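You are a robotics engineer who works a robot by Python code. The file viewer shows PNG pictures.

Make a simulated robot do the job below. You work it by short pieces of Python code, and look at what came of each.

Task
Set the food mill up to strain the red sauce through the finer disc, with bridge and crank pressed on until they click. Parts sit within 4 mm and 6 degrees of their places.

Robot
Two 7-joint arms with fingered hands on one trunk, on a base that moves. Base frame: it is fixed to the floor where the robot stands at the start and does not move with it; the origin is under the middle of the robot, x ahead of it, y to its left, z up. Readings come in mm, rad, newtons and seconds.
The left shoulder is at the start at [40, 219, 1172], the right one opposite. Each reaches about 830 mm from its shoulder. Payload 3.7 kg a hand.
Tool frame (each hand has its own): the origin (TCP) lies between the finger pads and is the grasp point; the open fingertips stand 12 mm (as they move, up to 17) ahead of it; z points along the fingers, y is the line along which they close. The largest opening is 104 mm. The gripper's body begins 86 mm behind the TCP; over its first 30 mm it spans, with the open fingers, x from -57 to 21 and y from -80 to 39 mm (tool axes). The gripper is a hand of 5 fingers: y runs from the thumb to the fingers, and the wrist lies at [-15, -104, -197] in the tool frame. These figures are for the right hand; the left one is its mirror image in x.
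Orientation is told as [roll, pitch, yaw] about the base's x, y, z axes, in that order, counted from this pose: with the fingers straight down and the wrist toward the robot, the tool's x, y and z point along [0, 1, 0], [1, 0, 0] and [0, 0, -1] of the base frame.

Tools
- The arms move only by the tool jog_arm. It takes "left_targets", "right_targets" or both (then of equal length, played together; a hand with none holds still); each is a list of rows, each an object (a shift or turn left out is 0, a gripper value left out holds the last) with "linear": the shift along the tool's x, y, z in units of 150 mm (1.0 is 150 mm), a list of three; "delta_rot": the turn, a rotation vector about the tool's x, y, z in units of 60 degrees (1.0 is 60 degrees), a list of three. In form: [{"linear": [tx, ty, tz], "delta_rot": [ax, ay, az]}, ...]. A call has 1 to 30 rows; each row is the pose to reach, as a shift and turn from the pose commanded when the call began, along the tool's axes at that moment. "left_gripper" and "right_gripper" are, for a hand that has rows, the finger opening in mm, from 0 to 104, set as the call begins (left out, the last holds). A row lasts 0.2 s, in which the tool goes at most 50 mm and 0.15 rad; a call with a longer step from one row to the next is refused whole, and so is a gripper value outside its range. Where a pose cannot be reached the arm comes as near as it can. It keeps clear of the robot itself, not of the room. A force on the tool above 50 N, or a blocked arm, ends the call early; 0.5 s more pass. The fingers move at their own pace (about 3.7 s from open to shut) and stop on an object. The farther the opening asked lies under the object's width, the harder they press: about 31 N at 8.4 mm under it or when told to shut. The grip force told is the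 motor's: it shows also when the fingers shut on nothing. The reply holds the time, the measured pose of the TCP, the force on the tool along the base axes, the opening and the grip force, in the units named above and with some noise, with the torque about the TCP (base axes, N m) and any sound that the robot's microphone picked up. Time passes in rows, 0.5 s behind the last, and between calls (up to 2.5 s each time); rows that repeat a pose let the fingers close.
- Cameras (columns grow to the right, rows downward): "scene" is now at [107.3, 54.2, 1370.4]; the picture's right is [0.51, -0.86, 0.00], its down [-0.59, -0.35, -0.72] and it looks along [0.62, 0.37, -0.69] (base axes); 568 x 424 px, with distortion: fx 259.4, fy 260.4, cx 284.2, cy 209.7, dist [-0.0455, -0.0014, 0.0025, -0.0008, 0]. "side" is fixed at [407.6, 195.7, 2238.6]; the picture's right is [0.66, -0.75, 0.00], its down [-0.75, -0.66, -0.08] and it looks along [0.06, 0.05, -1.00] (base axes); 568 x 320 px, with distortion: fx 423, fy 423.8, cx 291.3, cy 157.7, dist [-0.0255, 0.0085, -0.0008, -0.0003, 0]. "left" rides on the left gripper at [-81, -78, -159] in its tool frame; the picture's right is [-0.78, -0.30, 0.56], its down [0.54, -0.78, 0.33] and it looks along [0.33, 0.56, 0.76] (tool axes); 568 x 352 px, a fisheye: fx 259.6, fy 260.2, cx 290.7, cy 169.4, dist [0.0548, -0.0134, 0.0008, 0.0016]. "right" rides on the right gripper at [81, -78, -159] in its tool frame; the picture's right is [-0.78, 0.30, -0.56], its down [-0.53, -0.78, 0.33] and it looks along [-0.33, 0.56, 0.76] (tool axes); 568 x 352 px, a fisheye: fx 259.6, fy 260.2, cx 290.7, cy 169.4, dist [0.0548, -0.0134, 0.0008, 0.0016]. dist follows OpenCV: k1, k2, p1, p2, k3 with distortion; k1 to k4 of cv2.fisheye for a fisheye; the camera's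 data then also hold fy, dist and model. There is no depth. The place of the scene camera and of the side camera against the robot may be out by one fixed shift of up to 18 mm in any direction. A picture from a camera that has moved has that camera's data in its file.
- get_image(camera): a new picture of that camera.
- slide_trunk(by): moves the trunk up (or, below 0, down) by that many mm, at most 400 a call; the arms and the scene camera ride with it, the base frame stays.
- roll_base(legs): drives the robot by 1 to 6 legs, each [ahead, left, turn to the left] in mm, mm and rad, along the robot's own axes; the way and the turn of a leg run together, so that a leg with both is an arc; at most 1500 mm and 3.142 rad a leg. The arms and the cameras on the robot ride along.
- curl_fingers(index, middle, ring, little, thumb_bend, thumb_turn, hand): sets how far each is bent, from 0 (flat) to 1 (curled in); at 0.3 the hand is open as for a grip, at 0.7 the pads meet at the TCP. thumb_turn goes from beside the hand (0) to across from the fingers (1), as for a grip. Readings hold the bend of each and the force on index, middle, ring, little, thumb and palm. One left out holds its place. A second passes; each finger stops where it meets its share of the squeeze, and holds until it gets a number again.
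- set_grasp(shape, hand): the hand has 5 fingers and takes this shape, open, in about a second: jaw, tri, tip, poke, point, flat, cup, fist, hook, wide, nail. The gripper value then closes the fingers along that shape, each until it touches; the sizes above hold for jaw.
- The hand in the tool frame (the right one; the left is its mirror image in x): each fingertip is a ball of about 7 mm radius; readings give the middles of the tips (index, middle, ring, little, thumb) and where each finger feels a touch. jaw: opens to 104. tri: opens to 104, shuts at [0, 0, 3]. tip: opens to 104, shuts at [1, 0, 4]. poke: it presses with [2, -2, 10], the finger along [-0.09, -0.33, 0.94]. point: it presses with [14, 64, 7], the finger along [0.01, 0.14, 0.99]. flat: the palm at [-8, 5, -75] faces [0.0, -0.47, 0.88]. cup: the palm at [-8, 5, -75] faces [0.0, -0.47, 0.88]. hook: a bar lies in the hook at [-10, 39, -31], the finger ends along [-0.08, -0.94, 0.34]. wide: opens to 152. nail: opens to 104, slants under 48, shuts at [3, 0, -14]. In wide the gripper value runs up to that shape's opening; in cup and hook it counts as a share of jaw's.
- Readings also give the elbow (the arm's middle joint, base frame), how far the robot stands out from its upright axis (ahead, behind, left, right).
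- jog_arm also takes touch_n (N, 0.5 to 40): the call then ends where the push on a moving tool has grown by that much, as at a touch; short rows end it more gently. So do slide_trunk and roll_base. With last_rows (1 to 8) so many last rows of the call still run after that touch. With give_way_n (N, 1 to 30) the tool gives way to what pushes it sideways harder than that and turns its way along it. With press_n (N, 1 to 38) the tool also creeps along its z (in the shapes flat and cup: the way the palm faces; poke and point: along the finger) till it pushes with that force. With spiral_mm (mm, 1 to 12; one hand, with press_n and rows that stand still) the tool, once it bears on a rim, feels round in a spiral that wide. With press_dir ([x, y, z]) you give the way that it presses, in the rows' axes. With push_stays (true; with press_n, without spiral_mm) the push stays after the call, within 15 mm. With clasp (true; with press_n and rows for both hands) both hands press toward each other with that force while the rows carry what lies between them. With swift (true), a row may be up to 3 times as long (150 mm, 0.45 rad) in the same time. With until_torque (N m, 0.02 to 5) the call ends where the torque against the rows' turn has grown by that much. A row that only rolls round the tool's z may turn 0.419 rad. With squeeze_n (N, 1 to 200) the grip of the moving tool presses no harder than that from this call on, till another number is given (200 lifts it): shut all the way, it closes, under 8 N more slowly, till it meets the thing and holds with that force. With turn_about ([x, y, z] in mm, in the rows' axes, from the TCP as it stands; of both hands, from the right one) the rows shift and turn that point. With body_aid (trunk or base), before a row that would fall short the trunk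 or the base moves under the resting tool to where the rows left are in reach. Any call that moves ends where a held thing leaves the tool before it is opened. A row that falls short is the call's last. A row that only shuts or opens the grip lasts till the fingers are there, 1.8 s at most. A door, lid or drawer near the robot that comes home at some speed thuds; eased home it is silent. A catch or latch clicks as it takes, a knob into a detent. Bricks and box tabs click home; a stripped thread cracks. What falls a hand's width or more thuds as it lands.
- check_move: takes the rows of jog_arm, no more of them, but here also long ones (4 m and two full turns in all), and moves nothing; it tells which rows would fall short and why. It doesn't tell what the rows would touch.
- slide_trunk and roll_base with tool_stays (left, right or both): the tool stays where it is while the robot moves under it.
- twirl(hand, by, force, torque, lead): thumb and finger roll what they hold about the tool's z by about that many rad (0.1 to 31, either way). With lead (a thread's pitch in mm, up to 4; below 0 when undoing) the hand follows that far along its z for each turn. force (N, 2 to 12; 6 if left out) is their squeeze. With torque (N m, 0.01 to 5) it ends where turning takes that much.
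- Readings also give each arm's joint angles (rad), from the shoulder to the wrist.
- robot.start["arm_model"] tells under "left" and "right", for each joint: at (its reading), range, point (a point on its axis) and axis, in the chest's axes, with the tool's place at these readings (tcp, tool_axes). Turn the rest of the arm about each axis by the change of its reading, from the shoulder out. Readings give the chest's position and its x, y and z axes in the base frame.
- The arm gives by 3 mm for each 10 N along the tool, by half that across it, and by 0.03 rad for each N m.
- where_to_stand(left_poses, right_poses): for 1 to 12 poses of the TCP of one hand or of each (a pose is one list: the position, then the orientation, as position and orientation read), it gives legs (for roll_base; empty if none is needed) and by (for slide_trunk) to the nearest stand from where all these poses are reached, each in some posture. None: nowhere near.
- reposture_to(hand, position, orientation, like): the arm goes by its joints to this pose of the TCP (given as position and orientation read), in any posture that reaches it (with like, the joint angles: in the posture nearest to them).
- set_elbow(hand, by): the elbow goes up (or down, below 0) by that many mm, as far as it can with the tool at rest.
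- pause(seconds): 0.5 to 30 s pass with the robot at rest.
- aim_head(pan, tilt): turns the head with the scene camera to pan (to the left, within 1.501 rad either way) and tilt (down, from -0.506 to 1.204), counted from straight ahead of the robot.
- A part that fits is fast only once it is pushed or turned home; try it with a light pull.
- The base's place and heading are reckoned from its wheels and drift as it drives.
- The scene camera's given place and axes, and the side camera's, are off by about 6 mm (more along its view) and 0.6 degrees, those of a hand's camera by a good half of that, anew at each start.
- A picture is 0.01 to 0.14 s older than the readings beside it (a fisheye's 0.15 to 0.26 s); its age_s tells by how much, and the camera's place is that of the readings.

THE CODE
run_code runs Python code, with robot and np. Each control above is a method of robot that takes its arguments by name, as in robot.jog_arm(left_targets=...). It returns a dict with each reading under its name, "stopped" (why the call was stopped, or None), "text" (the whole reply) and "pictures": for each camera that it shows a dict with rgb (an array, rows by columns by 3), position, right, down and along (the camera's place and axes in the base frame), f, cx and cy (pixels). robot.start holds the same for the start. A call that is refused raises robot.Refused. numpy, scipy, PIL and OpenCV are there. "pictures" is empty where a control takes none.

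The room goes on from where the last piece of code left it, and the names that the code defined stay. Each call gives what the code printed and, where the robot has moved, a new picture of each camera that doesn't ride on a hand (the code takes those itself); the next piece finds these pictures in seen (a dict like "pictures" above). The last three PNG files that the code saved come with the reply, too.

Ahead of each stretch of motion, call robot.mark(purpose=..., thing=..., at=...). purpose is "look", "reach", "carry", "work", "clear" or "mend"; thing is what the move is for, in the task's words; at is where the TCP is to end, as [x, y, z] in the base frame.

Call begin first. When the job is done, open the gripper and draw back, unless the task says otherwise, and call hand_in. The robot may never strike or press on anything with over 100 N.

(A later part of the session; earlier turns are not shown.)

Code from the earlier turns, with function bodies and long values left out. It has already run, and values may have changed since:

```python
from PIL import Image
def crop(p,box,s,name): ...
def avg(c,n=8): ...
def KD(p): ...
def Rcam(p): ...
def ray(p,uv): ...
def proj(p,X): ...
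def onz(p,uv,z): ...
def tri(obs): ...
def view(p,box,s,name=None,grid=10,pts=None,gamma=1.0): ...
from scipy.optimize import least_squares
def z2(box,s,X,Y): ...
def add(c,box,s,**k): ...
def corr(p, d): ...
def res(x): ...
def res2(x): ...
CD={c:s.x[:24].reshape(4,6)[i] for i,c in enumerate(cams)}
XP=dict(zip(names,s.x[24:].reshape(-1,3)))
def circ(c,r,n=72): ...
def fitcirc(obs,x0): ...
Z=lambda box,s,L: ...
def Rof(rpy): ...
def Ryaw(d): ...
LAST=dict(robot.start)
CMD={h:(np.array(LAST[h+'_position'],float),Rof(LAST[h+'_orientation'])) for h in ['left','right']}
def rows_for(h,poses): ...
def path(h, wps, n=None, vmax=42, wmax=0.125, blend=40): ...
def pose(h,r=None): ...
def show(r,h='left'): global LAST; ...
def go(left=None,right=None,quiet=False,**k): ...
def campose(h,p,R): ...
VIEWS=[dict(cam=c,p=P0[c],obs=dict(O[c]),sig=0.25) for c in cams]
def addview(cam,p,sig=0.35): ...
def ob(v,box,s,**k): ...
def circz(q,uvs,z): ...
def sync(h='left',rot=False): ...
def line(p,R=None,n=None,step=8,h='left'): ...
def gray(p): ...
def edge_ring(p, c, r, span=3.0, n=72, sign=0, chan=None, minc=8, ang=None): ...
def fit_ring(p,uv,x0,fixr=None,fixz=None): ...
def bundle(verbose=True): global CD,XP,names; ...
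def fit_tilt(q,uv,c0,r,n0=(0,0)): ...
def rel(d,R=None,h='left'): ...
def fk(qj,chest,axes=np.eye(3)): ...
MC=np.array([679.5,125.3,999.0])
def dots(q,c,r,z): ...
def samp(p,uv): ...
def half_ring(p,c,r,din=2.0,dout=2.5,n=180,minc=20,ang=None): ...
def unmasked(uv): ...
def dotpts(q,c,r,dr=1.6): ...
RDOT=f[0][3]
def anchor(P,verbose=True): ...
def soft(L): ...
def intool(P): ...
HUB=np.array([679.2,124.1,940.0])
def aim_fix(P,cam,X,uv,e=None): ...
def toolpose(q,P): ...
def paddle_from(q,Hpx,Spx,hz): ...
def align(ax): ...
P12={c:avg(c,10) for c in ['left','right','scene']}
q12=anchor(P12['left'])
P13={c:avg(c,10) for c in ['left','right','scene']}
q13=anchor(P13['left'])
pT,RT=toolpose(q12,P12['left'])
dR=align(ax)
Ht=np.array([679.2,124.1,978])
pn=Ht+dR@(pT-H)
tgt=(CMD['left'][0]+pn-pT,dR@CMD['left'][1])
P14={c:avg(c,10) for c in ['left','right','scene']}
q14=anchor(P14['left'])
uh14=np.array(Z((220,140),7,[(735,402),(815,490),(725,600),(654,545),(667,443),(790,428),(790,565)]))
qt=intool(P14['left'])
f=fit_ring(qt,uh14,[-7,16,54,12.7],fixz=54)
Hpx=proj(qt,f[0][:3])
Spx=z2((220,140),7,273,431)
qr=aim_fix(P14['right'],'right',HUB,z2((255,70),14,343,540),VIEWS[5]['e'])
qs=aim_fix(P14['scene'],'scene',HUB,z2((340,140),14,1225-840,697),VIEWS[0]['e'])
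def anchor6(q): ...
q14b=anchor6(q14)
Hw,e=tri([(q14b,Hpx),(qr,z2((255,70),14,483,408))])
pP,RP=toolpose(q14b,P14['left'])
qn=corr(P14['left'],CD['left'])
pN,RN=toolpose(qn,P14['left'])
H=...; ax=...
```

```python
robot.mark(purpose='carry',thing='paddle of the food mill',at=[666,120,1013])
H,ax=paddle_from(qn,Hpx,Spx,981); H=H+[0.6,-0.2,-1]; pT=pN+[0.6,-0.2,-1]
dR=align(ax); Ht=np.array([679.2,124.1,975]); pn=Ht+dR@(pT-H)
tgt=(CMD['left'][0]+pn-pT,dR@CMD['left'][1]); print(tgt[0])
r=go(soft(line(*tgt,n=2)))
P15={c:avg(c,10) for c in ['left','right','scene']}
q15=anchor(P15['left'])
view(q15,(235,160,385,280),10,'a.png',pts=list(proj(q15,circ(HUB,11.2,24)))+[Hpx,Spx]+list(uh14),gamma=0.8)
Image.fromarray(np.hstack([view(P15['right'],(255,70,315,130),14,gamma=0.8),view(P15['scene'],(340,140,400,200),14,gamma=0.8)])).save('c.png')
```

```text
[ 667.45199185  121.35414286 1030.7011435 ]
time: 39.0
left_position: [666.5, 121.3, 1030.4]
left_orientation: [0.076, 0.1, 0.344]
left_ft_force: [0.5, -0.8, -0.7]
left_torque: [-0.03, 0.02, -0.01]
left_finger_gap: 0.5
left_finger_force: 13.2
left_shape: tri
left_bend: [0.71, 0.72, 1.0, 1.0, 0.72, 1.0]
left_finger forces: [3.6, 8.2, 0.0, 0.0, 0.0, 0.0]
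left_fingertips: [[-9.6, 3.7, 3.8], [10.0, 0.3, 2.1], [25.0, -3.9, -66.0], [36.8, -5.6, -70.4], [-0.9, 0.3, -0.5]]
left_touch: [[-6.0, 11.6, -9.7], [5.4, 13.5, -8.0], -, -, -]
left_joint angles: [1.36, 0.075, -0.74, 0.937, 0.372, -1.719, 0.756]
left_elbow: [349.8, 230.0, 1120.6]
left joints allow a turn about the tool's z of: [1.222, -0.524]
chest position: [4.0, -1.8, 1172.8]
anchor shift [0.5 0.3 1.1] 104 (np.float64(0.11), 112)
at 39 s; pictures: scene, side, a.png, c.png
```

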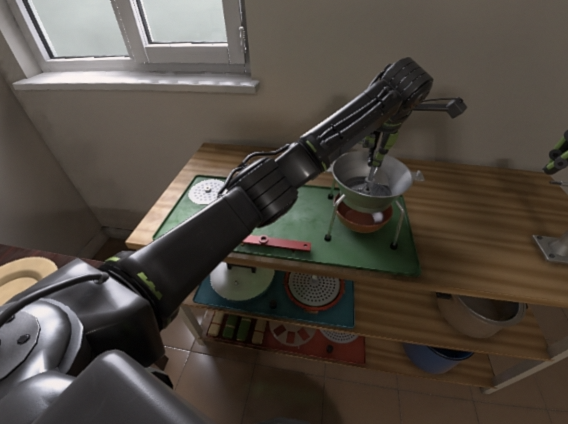

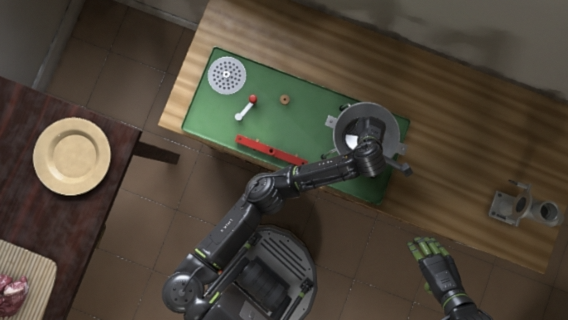

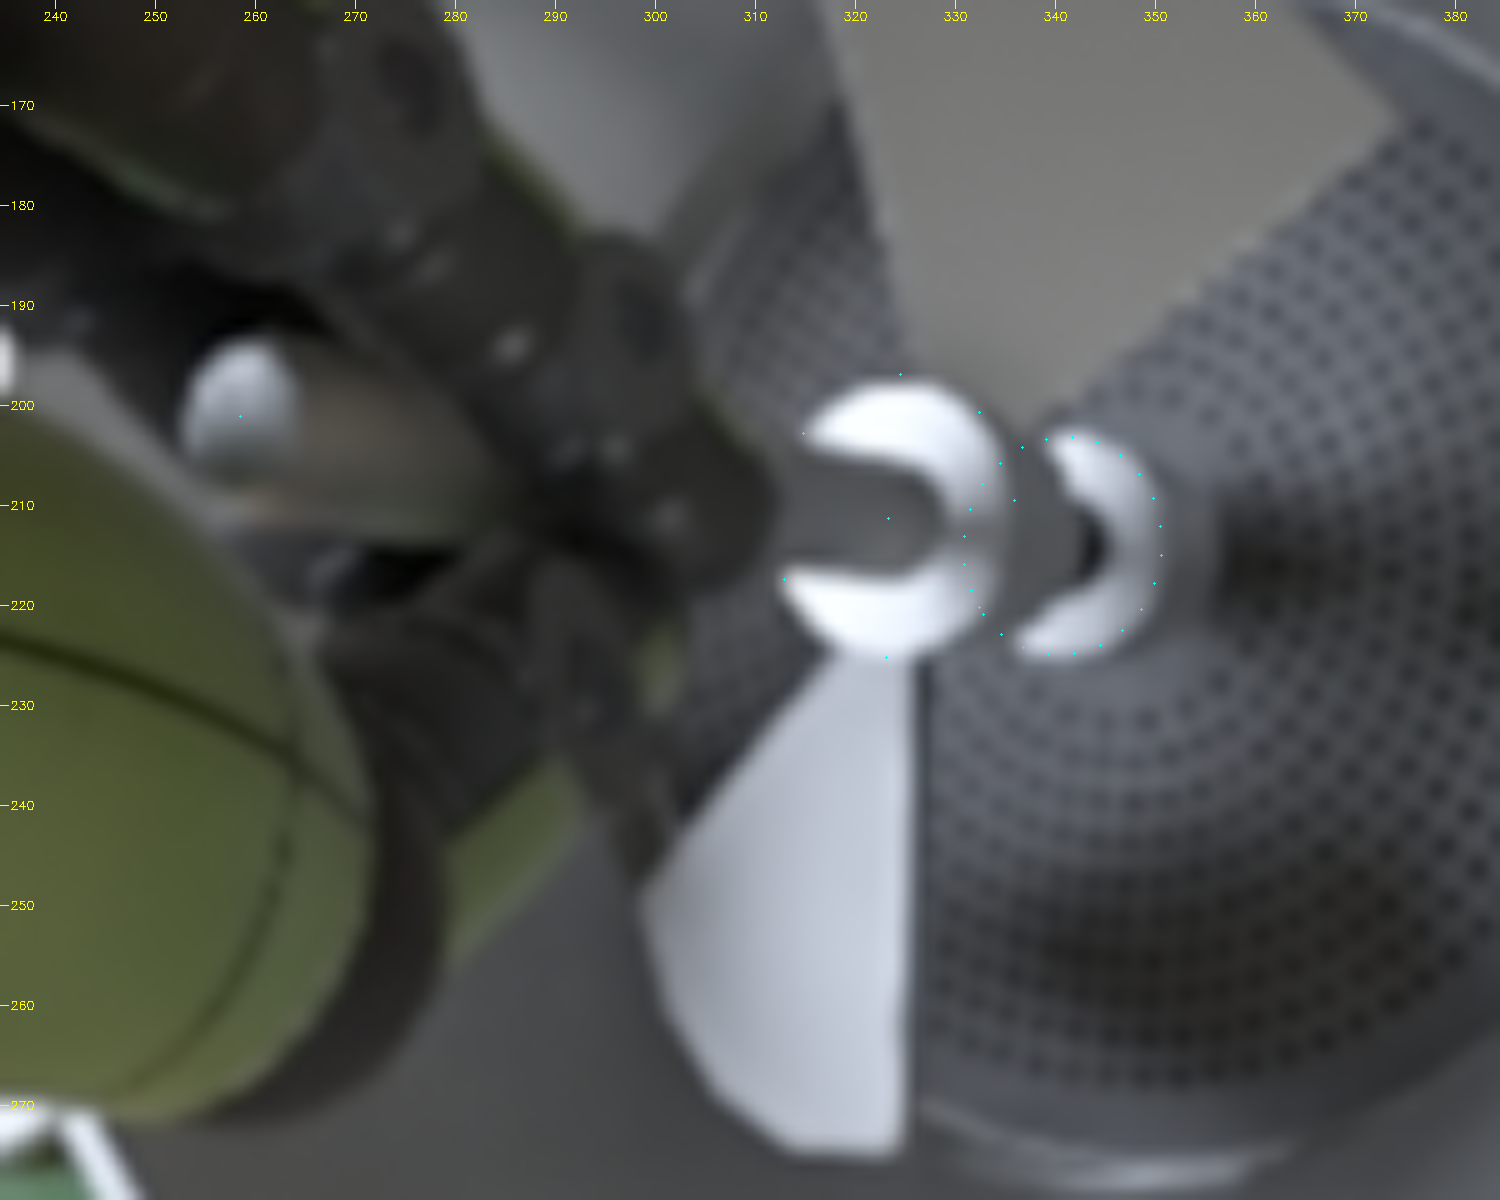

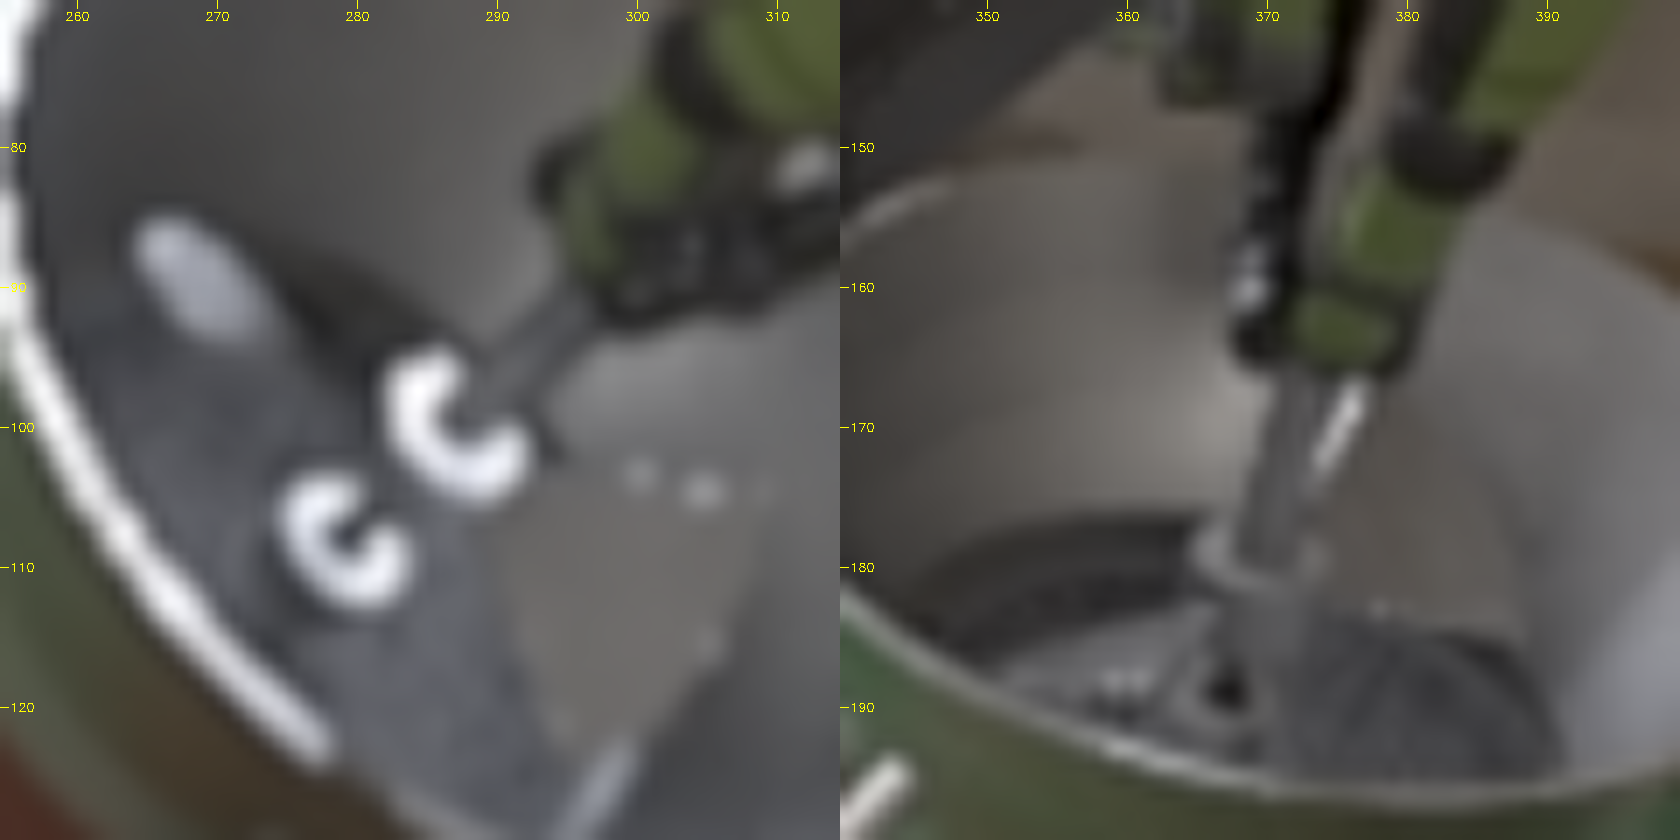

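```python
Hpx=Hpx+[0,0.2]
pN,RN=toolpose(q15,P15['left'])
for hz in (973,974,975,976,977):
    H,ax=paddle_from(q15,Hpx,Spx,hz); print(hz,H.round(1),np.degrees(ax[:2]).round(1),'tip',(H-ax*29).round(1),(RN.T@(H-pN)).round(1))
qr=aim_fix(P15['right'],'right',HUB,z2((255,70),14,343,540),VIEWS[5]['e'])
qs=aim_fix(P15['scene'],'scene',HUB,z2((340,140),14,1225-840,697),VIEWS[0]['e'])
Hw,e=tri([(q15,Hpx),(qr,z2((255,70),14,457,425)),(qs,z2((340,140),14,1262-840,553))]); print(Hw,e)
H,ax=paddle_from(q15,Hpx,Spx,(Hw[2]+975.5)/2); d=(HUB-(H-ax*29))[:2]; print('corr',d)
if np.linalg.norm(d)<3:
    p,R=CMD['left']; d=d*0.8
    r=go([(p+[d[0],d[1],-z],R) for z in (1,3,5,7,9,11,13,15,17,19,21)],touch_n=2.0)
    P16={c:avg(c,10) for c in ['left','right','scene']}
    q16=anchor(P16['left'])
    view(q16,(235,160,385,280),10,'a.png',pts=list(proj(q16,circ(HUB,11.2,24)))+[Hpx,Spx]+list(uh14),gamma=0.8)
    Image.fromarray(np.hstack([view(P16['right'],(255,70,315,130),14,gamma=0.8),view(P16['scene'],(340,140,400,200),14,gamma=0.8)])).save('c.png')
```

```text
973 [679.8 126.3 973. ] [0.1 0.7] tip [679.8 125.9 944. ] [-4.3 20.1 57.5]
974 [679.7 125.8 974. ] [0.  0.4] tip [679.7 125.5 945. ] [-4.7 19.6 56.5]
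975 [679.5 125.2 975. ] [-0.1  0.2] tip [679.5 125.1 946. ] [-5.  19.2 55.5]
976 [679.3 124.7 976. ] [-0.1 -0. ] tip [679.4 124.7 947. ] [-5.4 18.8 54.5]
977 [679.2 124.2 977. ] [-0.2 -0.3] tip [679.3 124.3 948. ] [-5.8 18.3 53.5]
right fix [ 0.7 -1.5]
scene fix [-1.1  0.5]
[679.15694126 124.83809003 974.85111361] [array([0.5, 0.3]), array([-0. ,  0.2]), array([-0.2, -0.3])]
corr [-0.30336667 -0.97344908]
time: 41.8
left_position: [667.5, 119.3, 1015.1]
left_orientation: [0.076, 0.099, 0.344]
left_ft_force: [0.9, 0.0, 0.6]
left_torque: [-0.01, -0.03, 0.04]
left_finger_gap: 0.5
left_finger_force: 14.1
left_shape: tri
left_bend: [0.71, 0.72, 1.0, 1.0, 0.72, 1.0]
left_finger forces: [3.8, 8.4, 0.1, 0.1, 0.1, 0.0]
left_fingertips: [[-9.6, 3.7, 3.8], [10.0, 0.3, 2.1], [25.0, -3.9, -66.0], [36.8, -5.6, -70.4], [-0.8, -1.3, -1.3]]
left_touch: [[-6.1, 12.4, -10.4], [5.0, 13.1, -6.8], -, -, -]
left_joint angles: [1.325, 0.08, -0.744, 0.951, 0.361, -1.7, 0.768]
left_elbow: [350.1, 230.3, 1108.9]
left joints allow a turn about the tool's z of: [1.222, -0.524]
chest position: [3.6, -1.8, 1172.8]
stopped in row 11 (left hand): the force on the tool changed by as much as was asked; the commanded pose now lies on the row's line, as far along as the tool got
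anchor shift [-1.3 -0.4 -1.3] 114 (np.float64(0.07), 117)
at 42 s; pictures: scene, side, a.png, c.png
```

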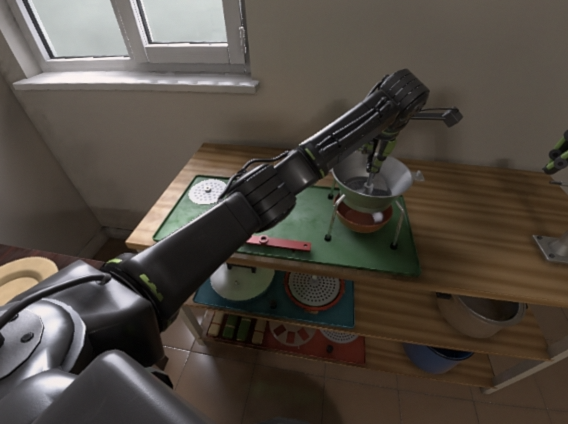

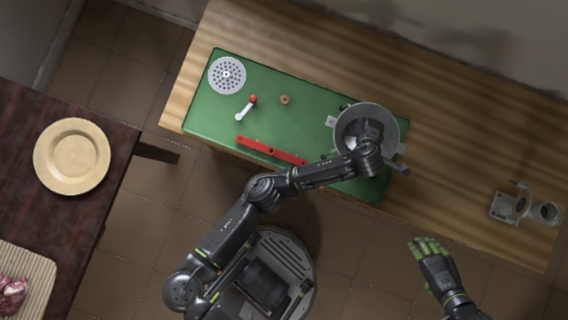

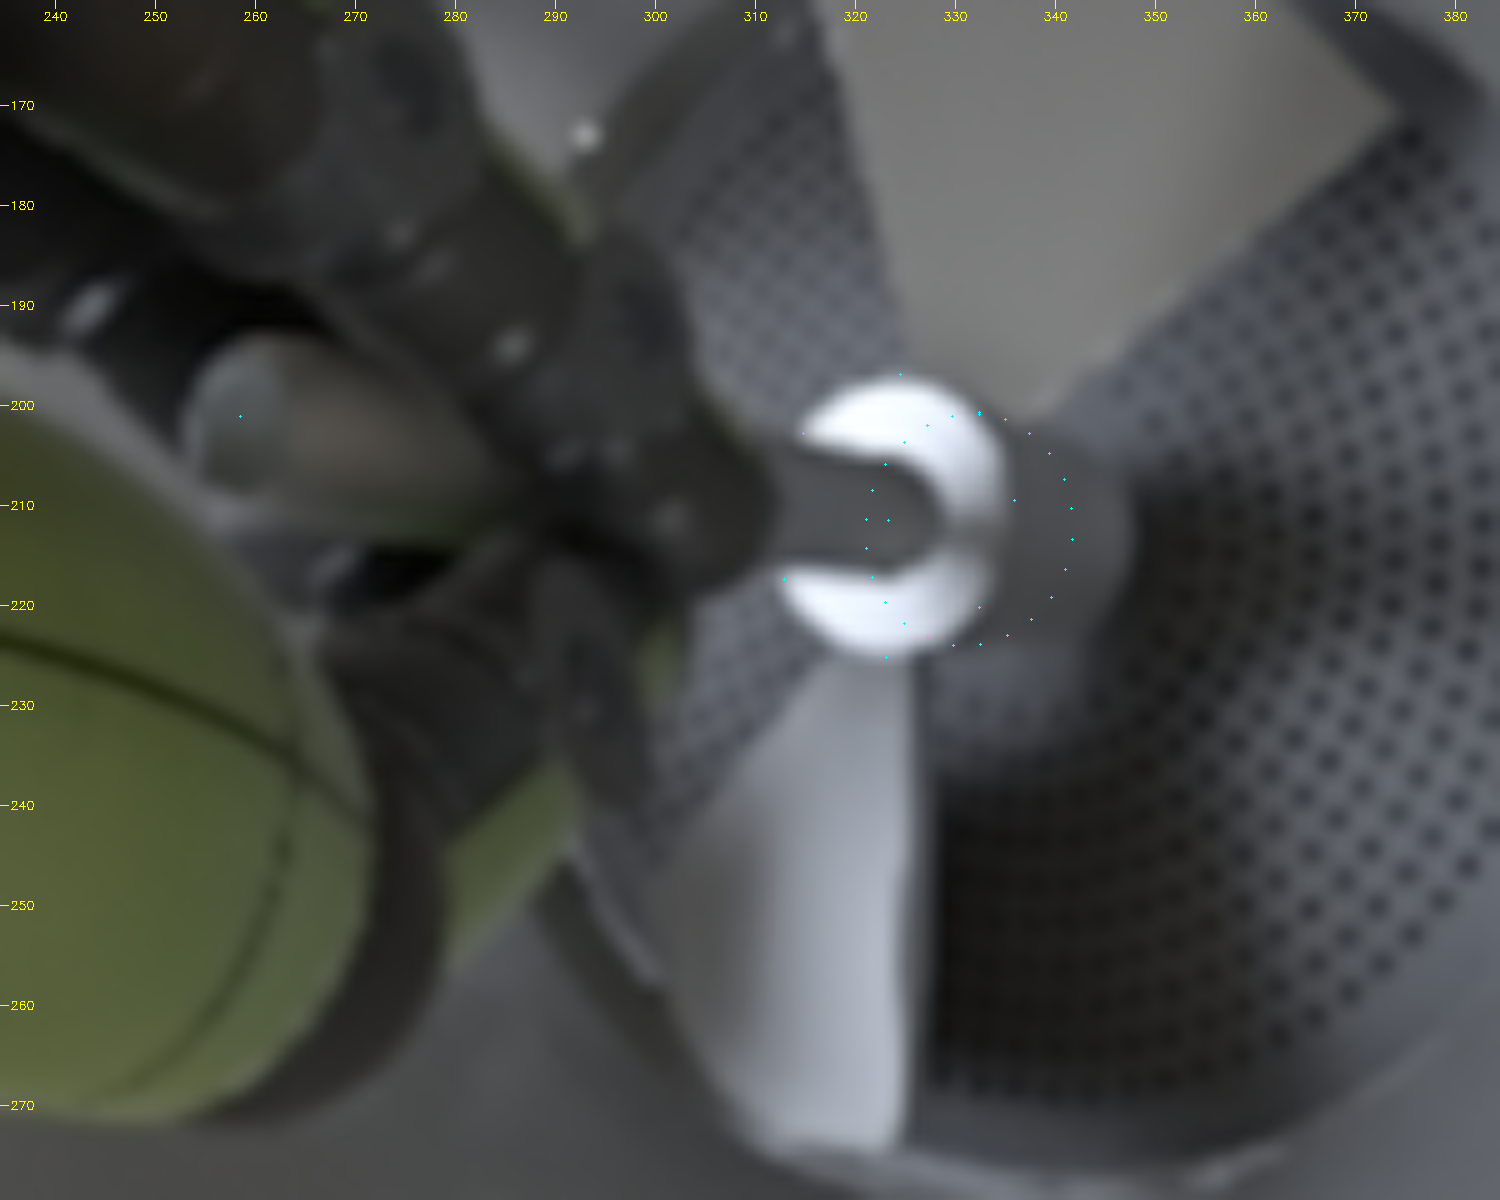

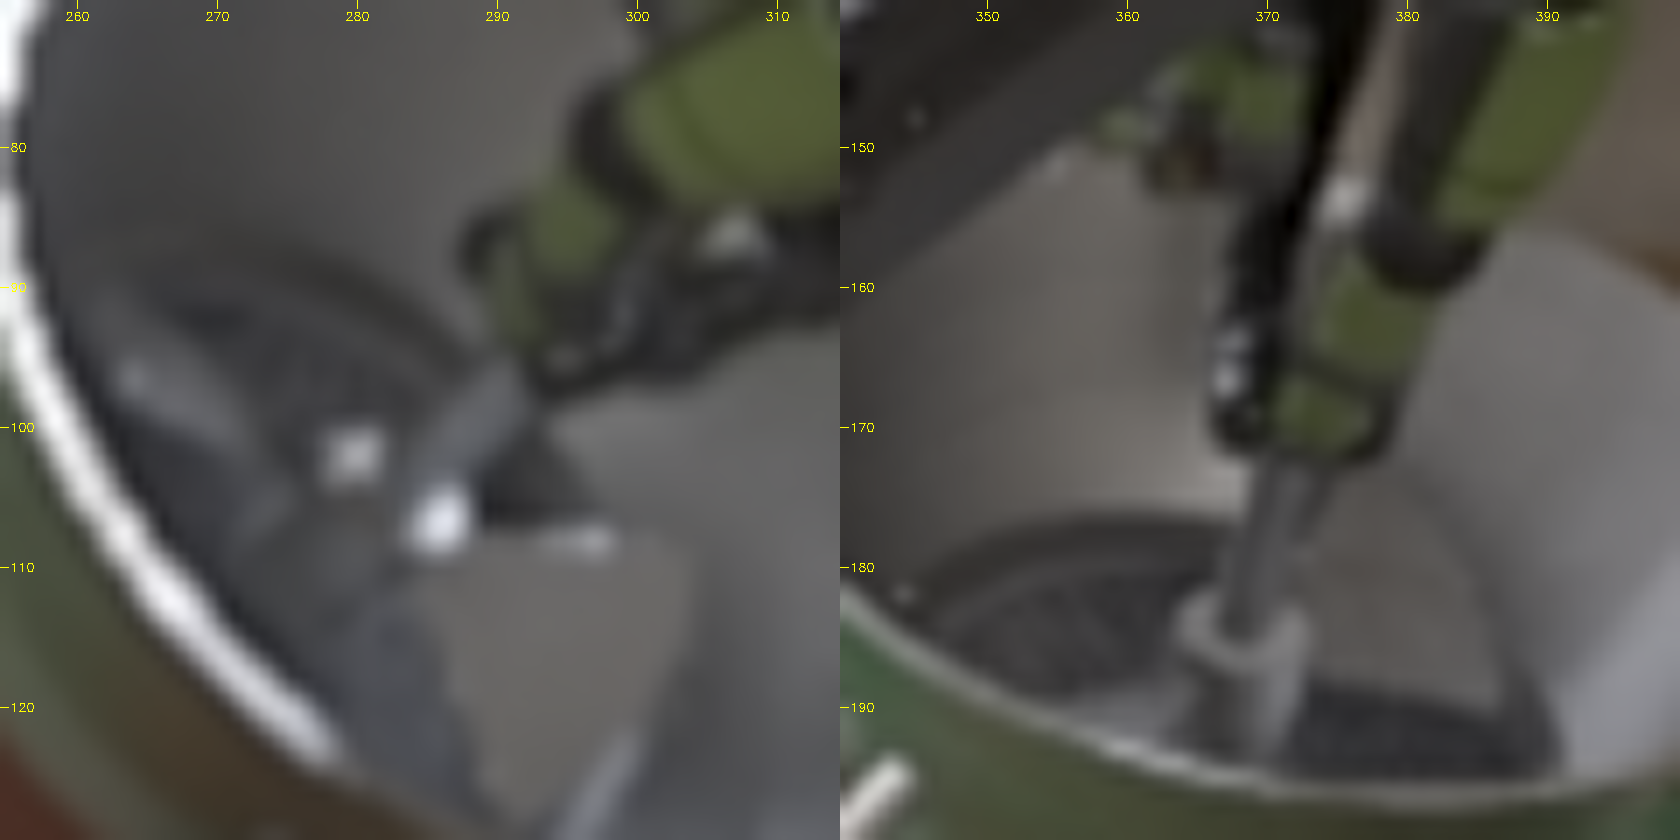

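```python
pN,RN=toolpose(q16,P16['left']); print('H',pN+RN@[-5.1,19.1,55.2])
robot.mark(purpose='clear',thing='paddle of the food mill',at=[660,115,1085])
r=robot.curl_fingers(index=0.63,middle=0.73,thumb_bend=0.55,hand='left'); show(r)
P17=avg('left',6); q17=anchor(P17)
view(q17,(220,140,420,320),6,'a.png',pts=list(proj(q17,circ(HUB,11.2,24)))+[Hpx,Spx],gamma=0.8);
```

```text
H [678.8807626  124.14651766 956.04008364]
time: 43.1
left_position: [667.5, 118.9, 1015.2]
left_orientation: [0.076, 0.098, 0.343]
left_ft_force: [-0.6, -0.6, 0.5]
left_mean force: [-0.22, -0.1, 1.65]
left_torque: [-0.03, -0.01, 0.01]
left_finger_gap: 29.2
left_finger_force: 1.9
left_shape: fingers
left_bend: [0.64, 0.71, 1.0, 1.0, 0.58, 1.0]
left_finger forces: [2.2, 1.9, 0.0, 0.1, 0.1, 0.0]
left_fingertips: [[-13.2, 14.0, 4.3], [11.0, 4.6, 2.2], [25.0, -3.9, -66.0], [36.8, -5.6, -70.4], [3.0, -26.9, 3.2]]
left_touch: [[-8.0, 16.0, 3.0], [4.1, 19.2, -7.3], -, -, -]
left_joint angles: [1.325, 0.08, -0.744, 0.953, 0.361, -1.7, 0.768]
left_elbow: [350.1, 230.3, 1108.9]
chest position: [3.5, -1.9, 1172.8]
anchor shift [-0.6 -0.6 -0.8] 114 (np.float64(0.07), 118)
at 43 s; pictures: scene, side, a.png
```

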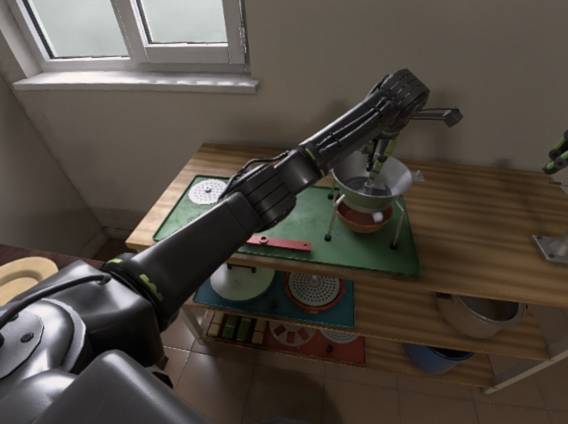

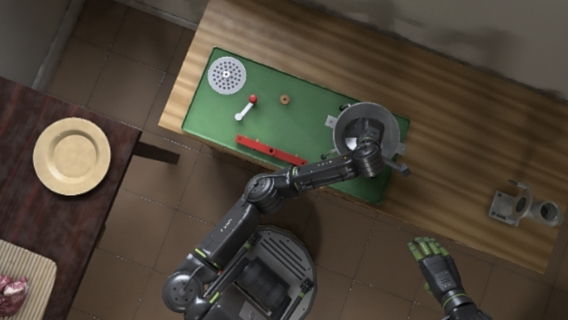

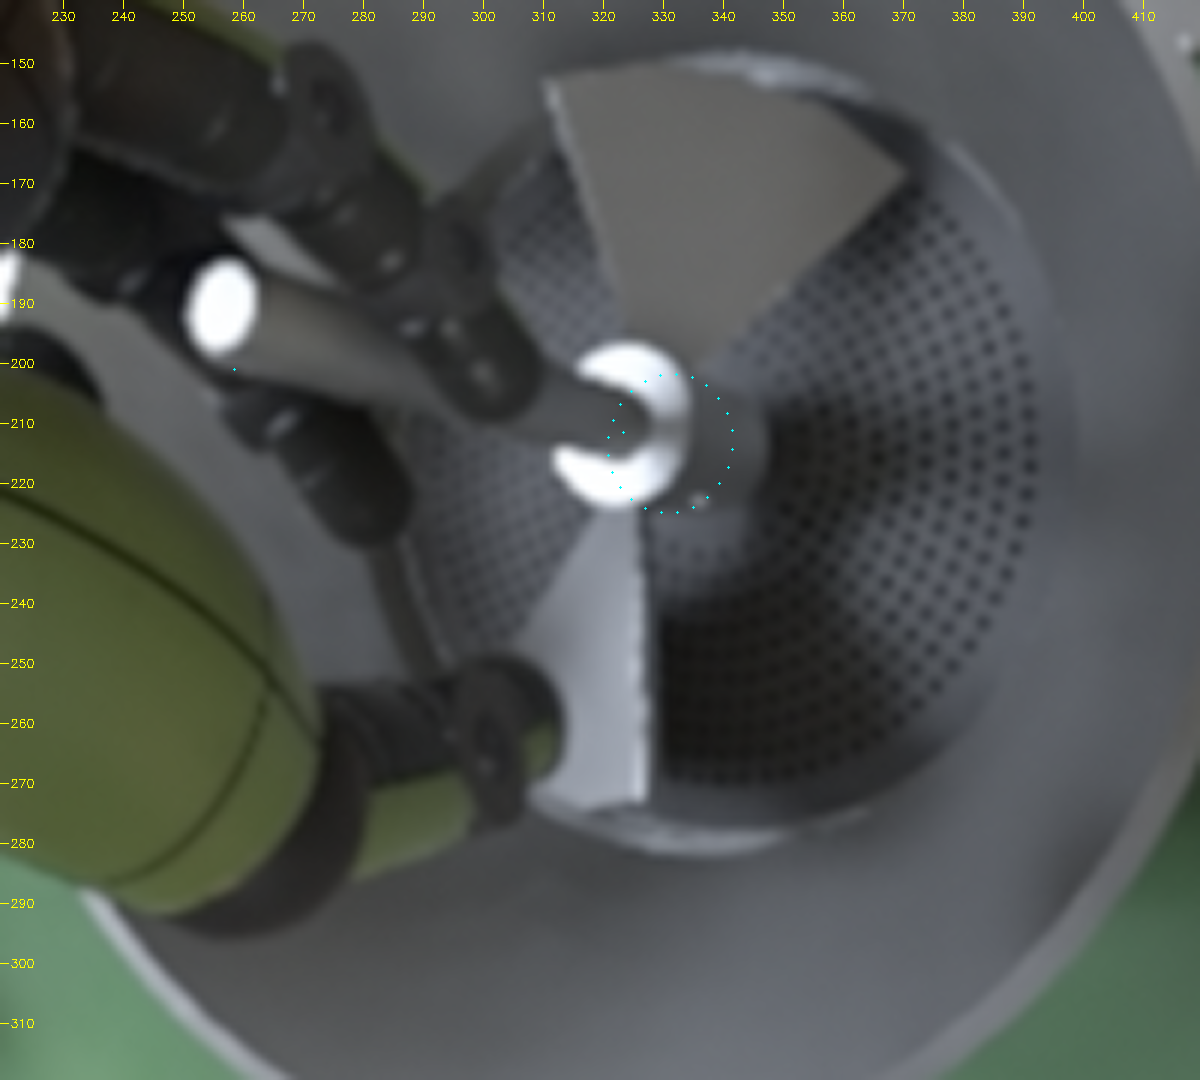

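```python
r=robot.curl_fingers(index=0.45,hand='left'); show(r)
P18=avg('left',6); q18=anchor(P18)
view(q18,(220,120,420,300),6,'a.png',pts=list(proj(q18,circ(HUB,11.2,24)))+[Hpx,Spx],gamma=0.8);
```

```text
time: 44.4
left_position: [667.5, 119.3, 1014.8]
left_orientation: [0.075, 0.1, 0.343]
left_ft_force: [0.2, -0.8, 0.0]
left_mean force: [0.09, -0.11, 0.34]
left_torque: [-0.03, -0.02, 0.0]
left_finger_gap: 48.4
left_finger_force: 0.0
left_shape: fingers
left_bend: [0.48, 0.72, 1.0, 1.0, 0.57, 1.0]
left_finger forces: [0.0, 0.1, 0.1, 0.0, 0.0, 0.0]
left_fingertips: [[-12.7, 34.3, 4.9], [10.1, 2.9, 1.7], [25.0, -3.9, -66.0], [36.8, -5.6, -70.4], [3.0, -26.9, 3.2]]
left_joint angles: [1.325, 0.08, -0.744, 0.953, 0.361, -1.7, 0.768]
left_elbow: [352.6, 230.3, 1109.0]
chest position: [3.7, -1.9, 1172.8]
anchor shift [-0.7 -0.5 -1.3] 115 (np.float64(0.06), 119)
at 44 s; pictures: scene, side, a.png
```

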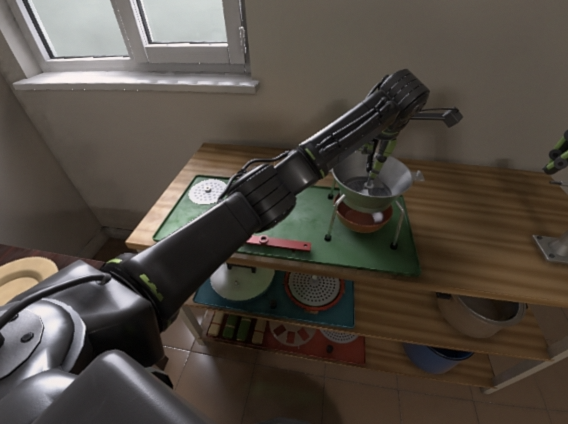

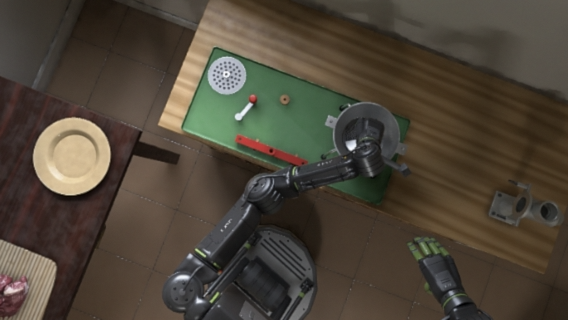

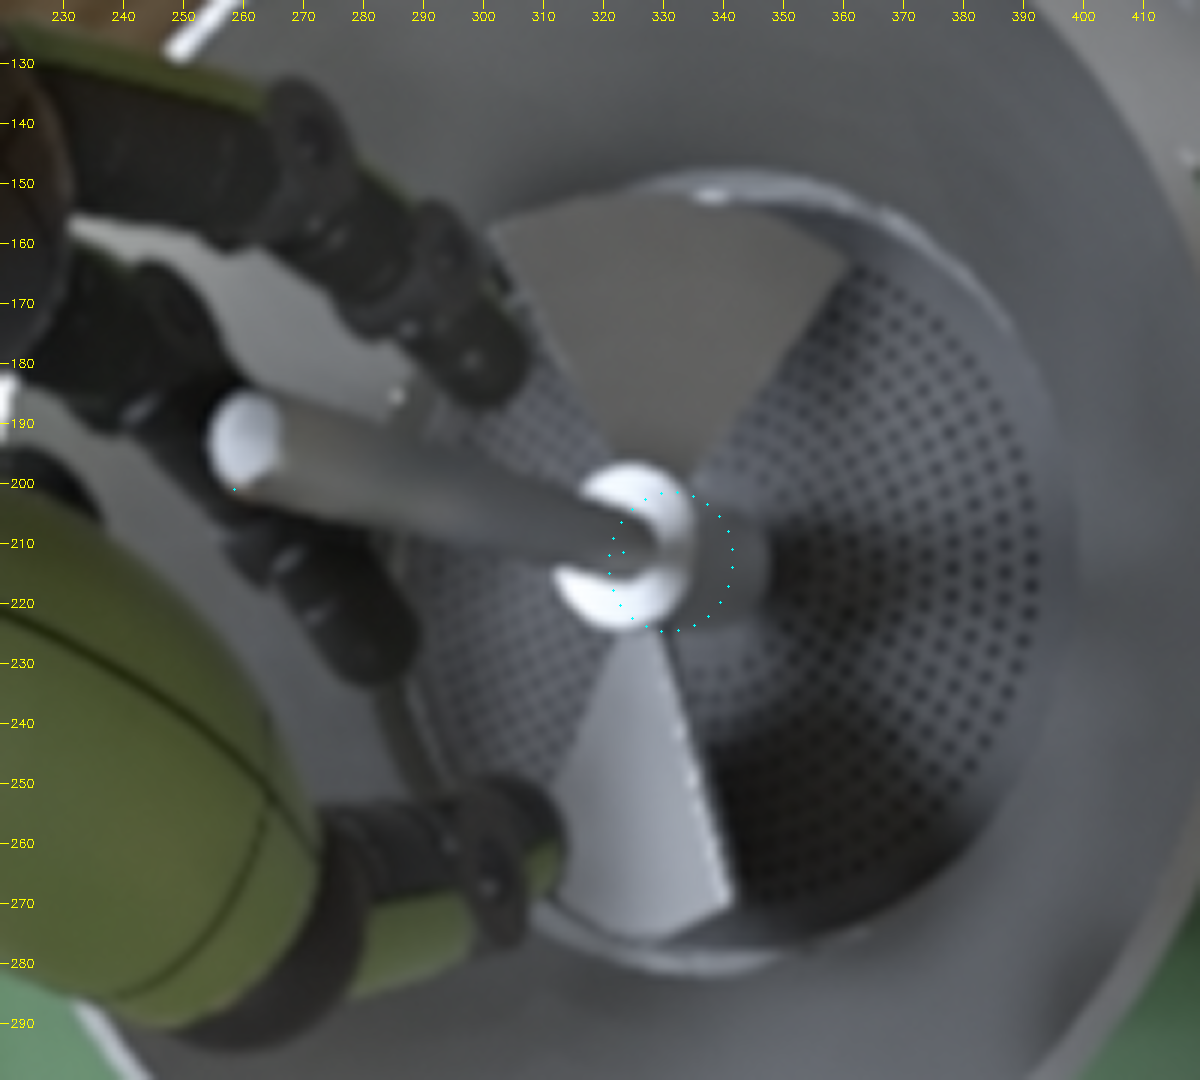

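```python
p,R=CMD['left']; sx=R[:,0]*[1,1,0]
L=[(p+sx*3+[0,0,2],R),(p+sx*4+[0,0,12],R),(p+sx*4+[0,0,30],R),(p+sx*4+[0,0,50],R)]
c0=CMD['left']; CMD['left']=L[-1]; L+=soft(line(p+sx*8+[0,0,72],Ryaw(20.5),n=2)); CMD['left']=c0
r=go(L)
P19={c:avg(c,8) for c in ['left','right','scene']}; q19=anchor(P19['left'])
view(q19,(260,150,440,310),7,'a.png',pts=list(proj(q19,circ(HUB+[0,0,16],12.6,24)))+list(proj(q19,circ(HUB+[0,0,102.7],4.5,12))),gamma=0.8)
Image.fromarray(np.hstack([view(P19['right'],(260,60,330,130),12,gamma=0.8),view(P19['scene'],(335,135,405,205),12,gamma=0.8)])).save('c.png')
```

```text
time: 46.2
left_position: [663.7, 128.0, 1086.8]
left_orientation: [0.003, 0.0, 0.357]
left_ft_force: [0.1, -0.3, -0.2]
left_torque: [-0.03, 0.0, 0.03]
left_finger_gap: 52.6
left_finger_force: 0.1
left_shape: fingers
left_bend: [0.45, 0.72, 1.0, 1.0, 0.56, 1.0]
left_finger forces: [0.0, 0.0, 0.1, 0.1, 0.1, 0.0]
left_fingertips: [[-6.5, 38.7, 4.9], [10.1, 2.9, 1.7], [25.0, -3.9, -66.0], [36.8, -5.6, -70.4], [3.0, -26.9, 3.2]]
left_joint angles: [1.379, 0.126, -0.693, 1.101, 0.353, -1.775, 0.796]
left_elbow: [352.2, 245.4, 1128.2]
left joints allow a turn about the tool's z of: [1.571, -0.698]
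chest position: [3.7, -1.9, 1172.8]
anchor shift [-0.8  1.4 -1. ] 115 (np.float64(0.08), 120)
at 46 s; pictures: scene, side, a.png, c.png
```

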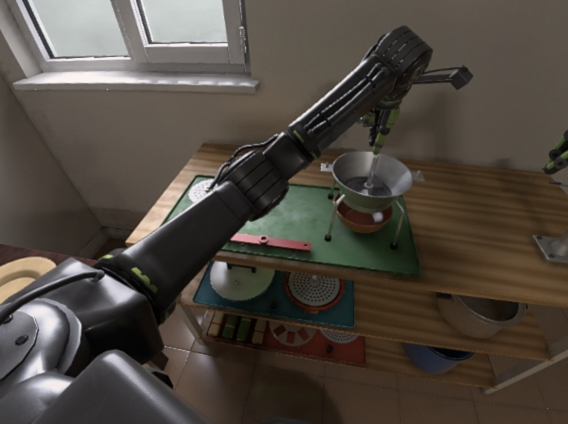

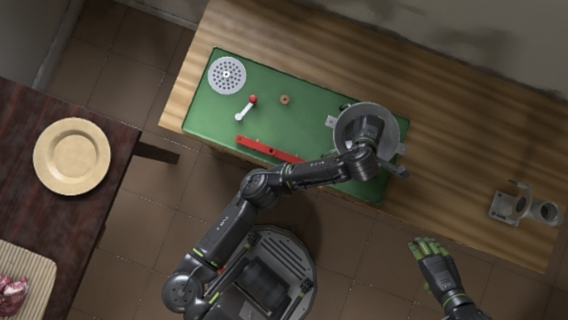

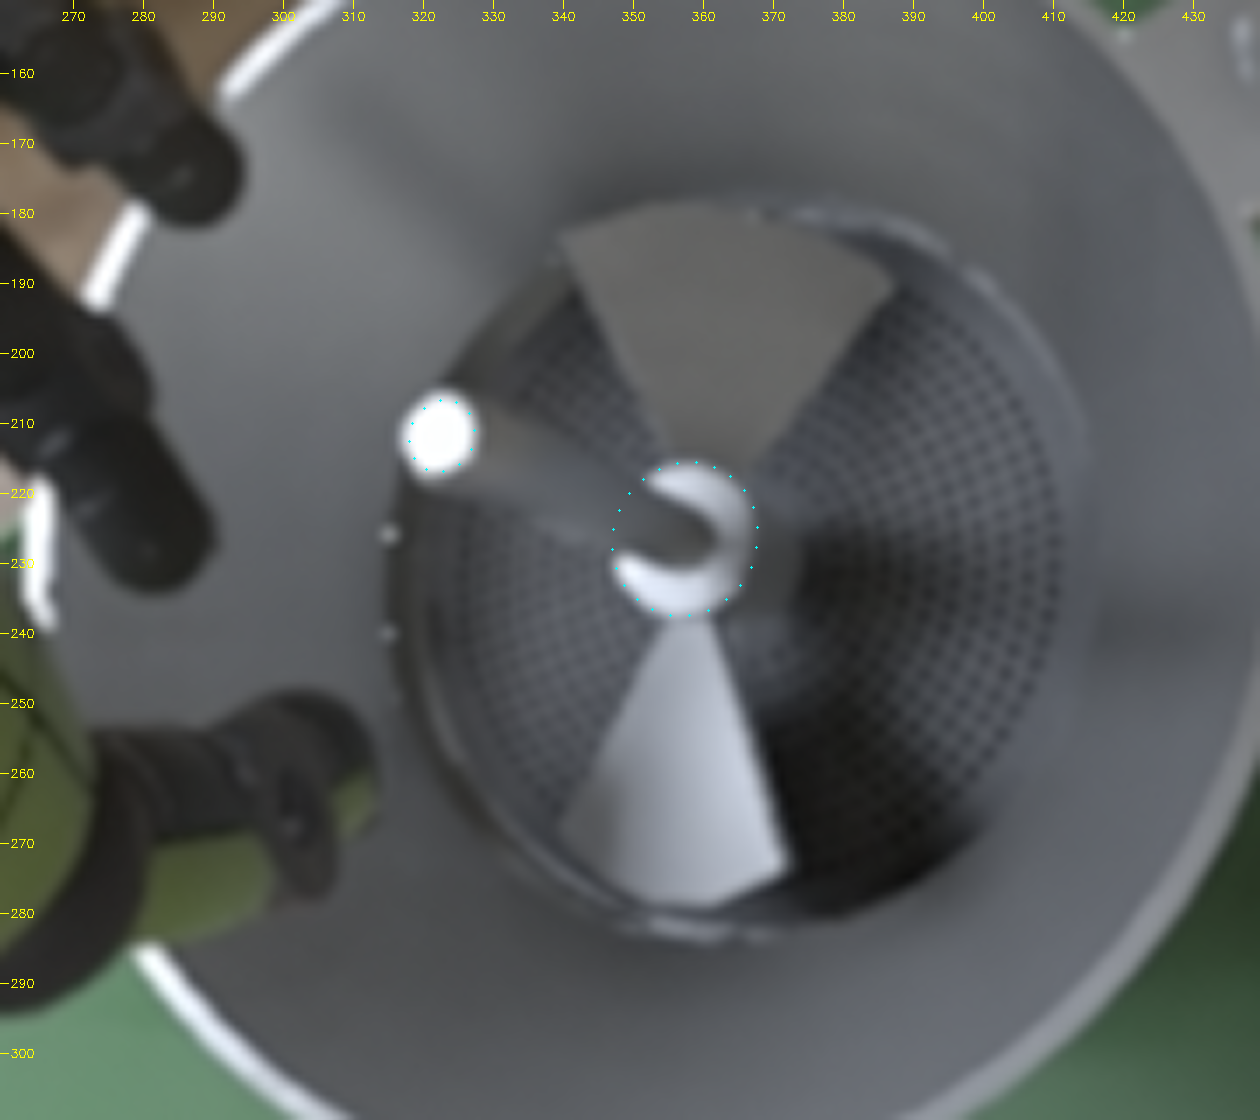

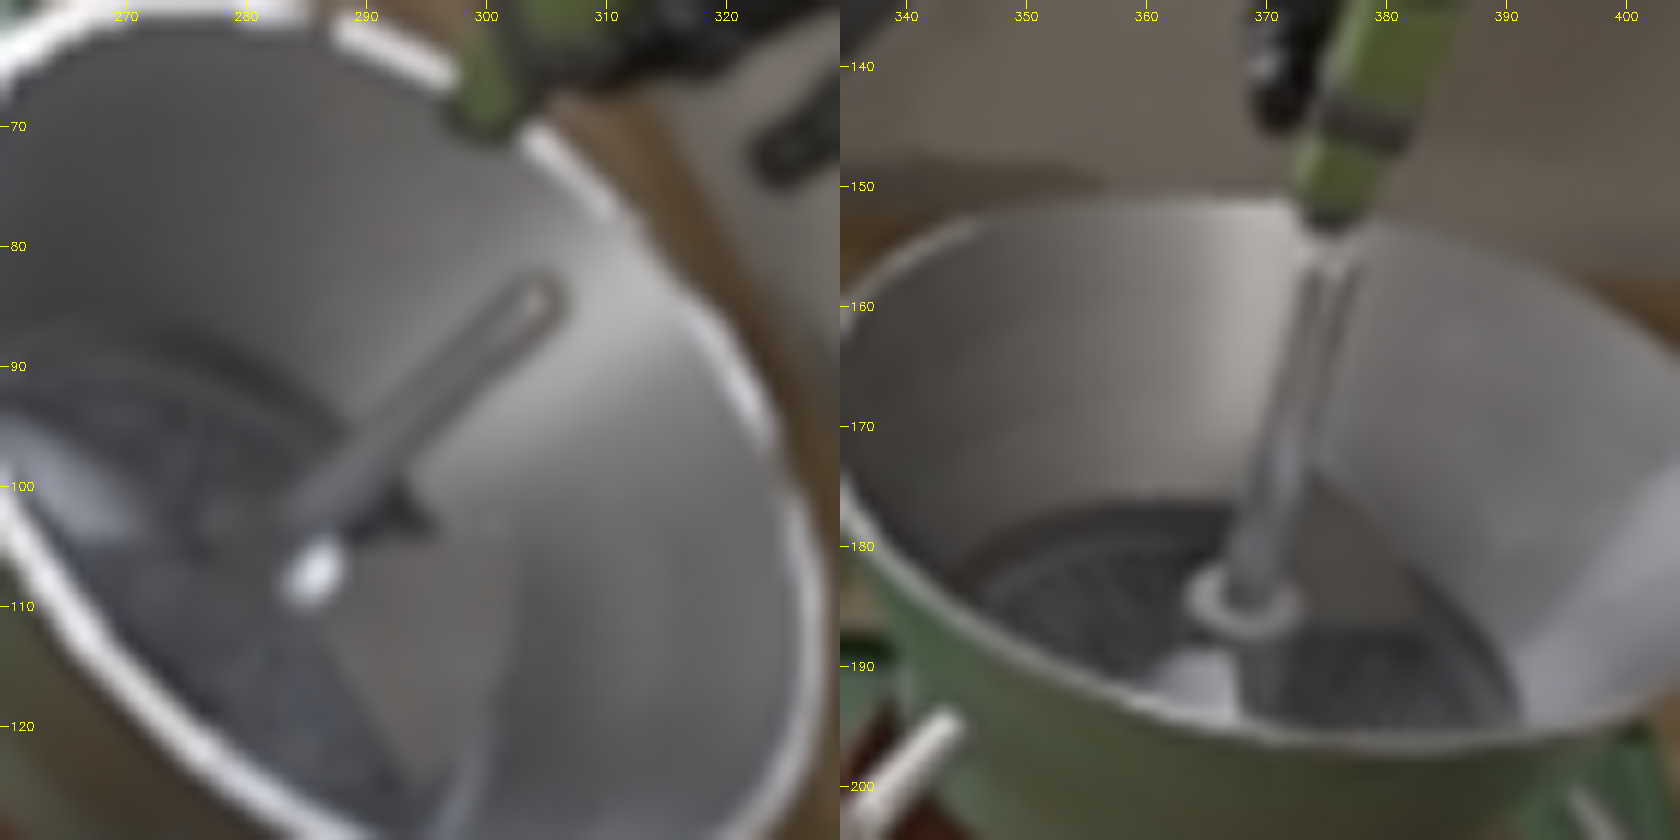

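```python
robot.mark(purpose='reach',thing='bridge',at=[463,320.7,840])
L=soft(path('left',[((520,262,1065),Ryaw(20.5)),((463,320.7,965),Ryaw(20.5)),((463,320.7,885),Ryaw(20.5))]))
c=robot.check_move(left_targets=rows_for('left',L))['text']; print(len(L),c[:60])
if c.startswith('every row'):
    r=go(L,left_gripper=46)
    P20={c:avg(c,10) for c in ['left','side']}; q20=corr(P20['left'],CD['left'])
    view(q20,(150,60,520,352),4,'a.png',grid=20,pts=proj(q20,np.array([XP['bL'],XP['bC'],XP['bR']])))
    view(q20,(280,180,380,270),12,'b.png',gamma=0.8)
```

```text
13 every row is in reach
left fingertips at the last pose, as n
time: 49.8
left_position: [462.1, 321.0, 883.5]
left_orientation: [0.001, 0.002, 0.355]
left_ft_force: [0.1, -0.9, -0.1]
left_torque: [0.03, 0.01, -0.01]
left_finger_gap: 45.4
left_finger_force: 0.1
left_shape: tri
left_bend: [0.52, 0.53, 0.95, 0.96, 0.53, 1.0]
left_finger forces: [0.1, 0.0, 0.0, 0.0, 0.0, 0.1]
left_fingertips: [[-9.3, 31.5, 3.6], [8.3, 29.4, 4.2], [24.8, -7.0, -56.0], [35.9, -7.9, -62.1], [0.6, -31.3, 2.5]]
left_joint angles: [0.709, 1.141, -0.874, 2.098, 0.632, -1.391, 1.216]
left_elbow: [142.1, 499.3, 1069.1]
left joints allow a turn about the tool's z of: [3.84, -1.92]
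chest position: [2.7, -0.6, 1173.0]
at 50 s; pictures: scene, side, a.png, b.png
```

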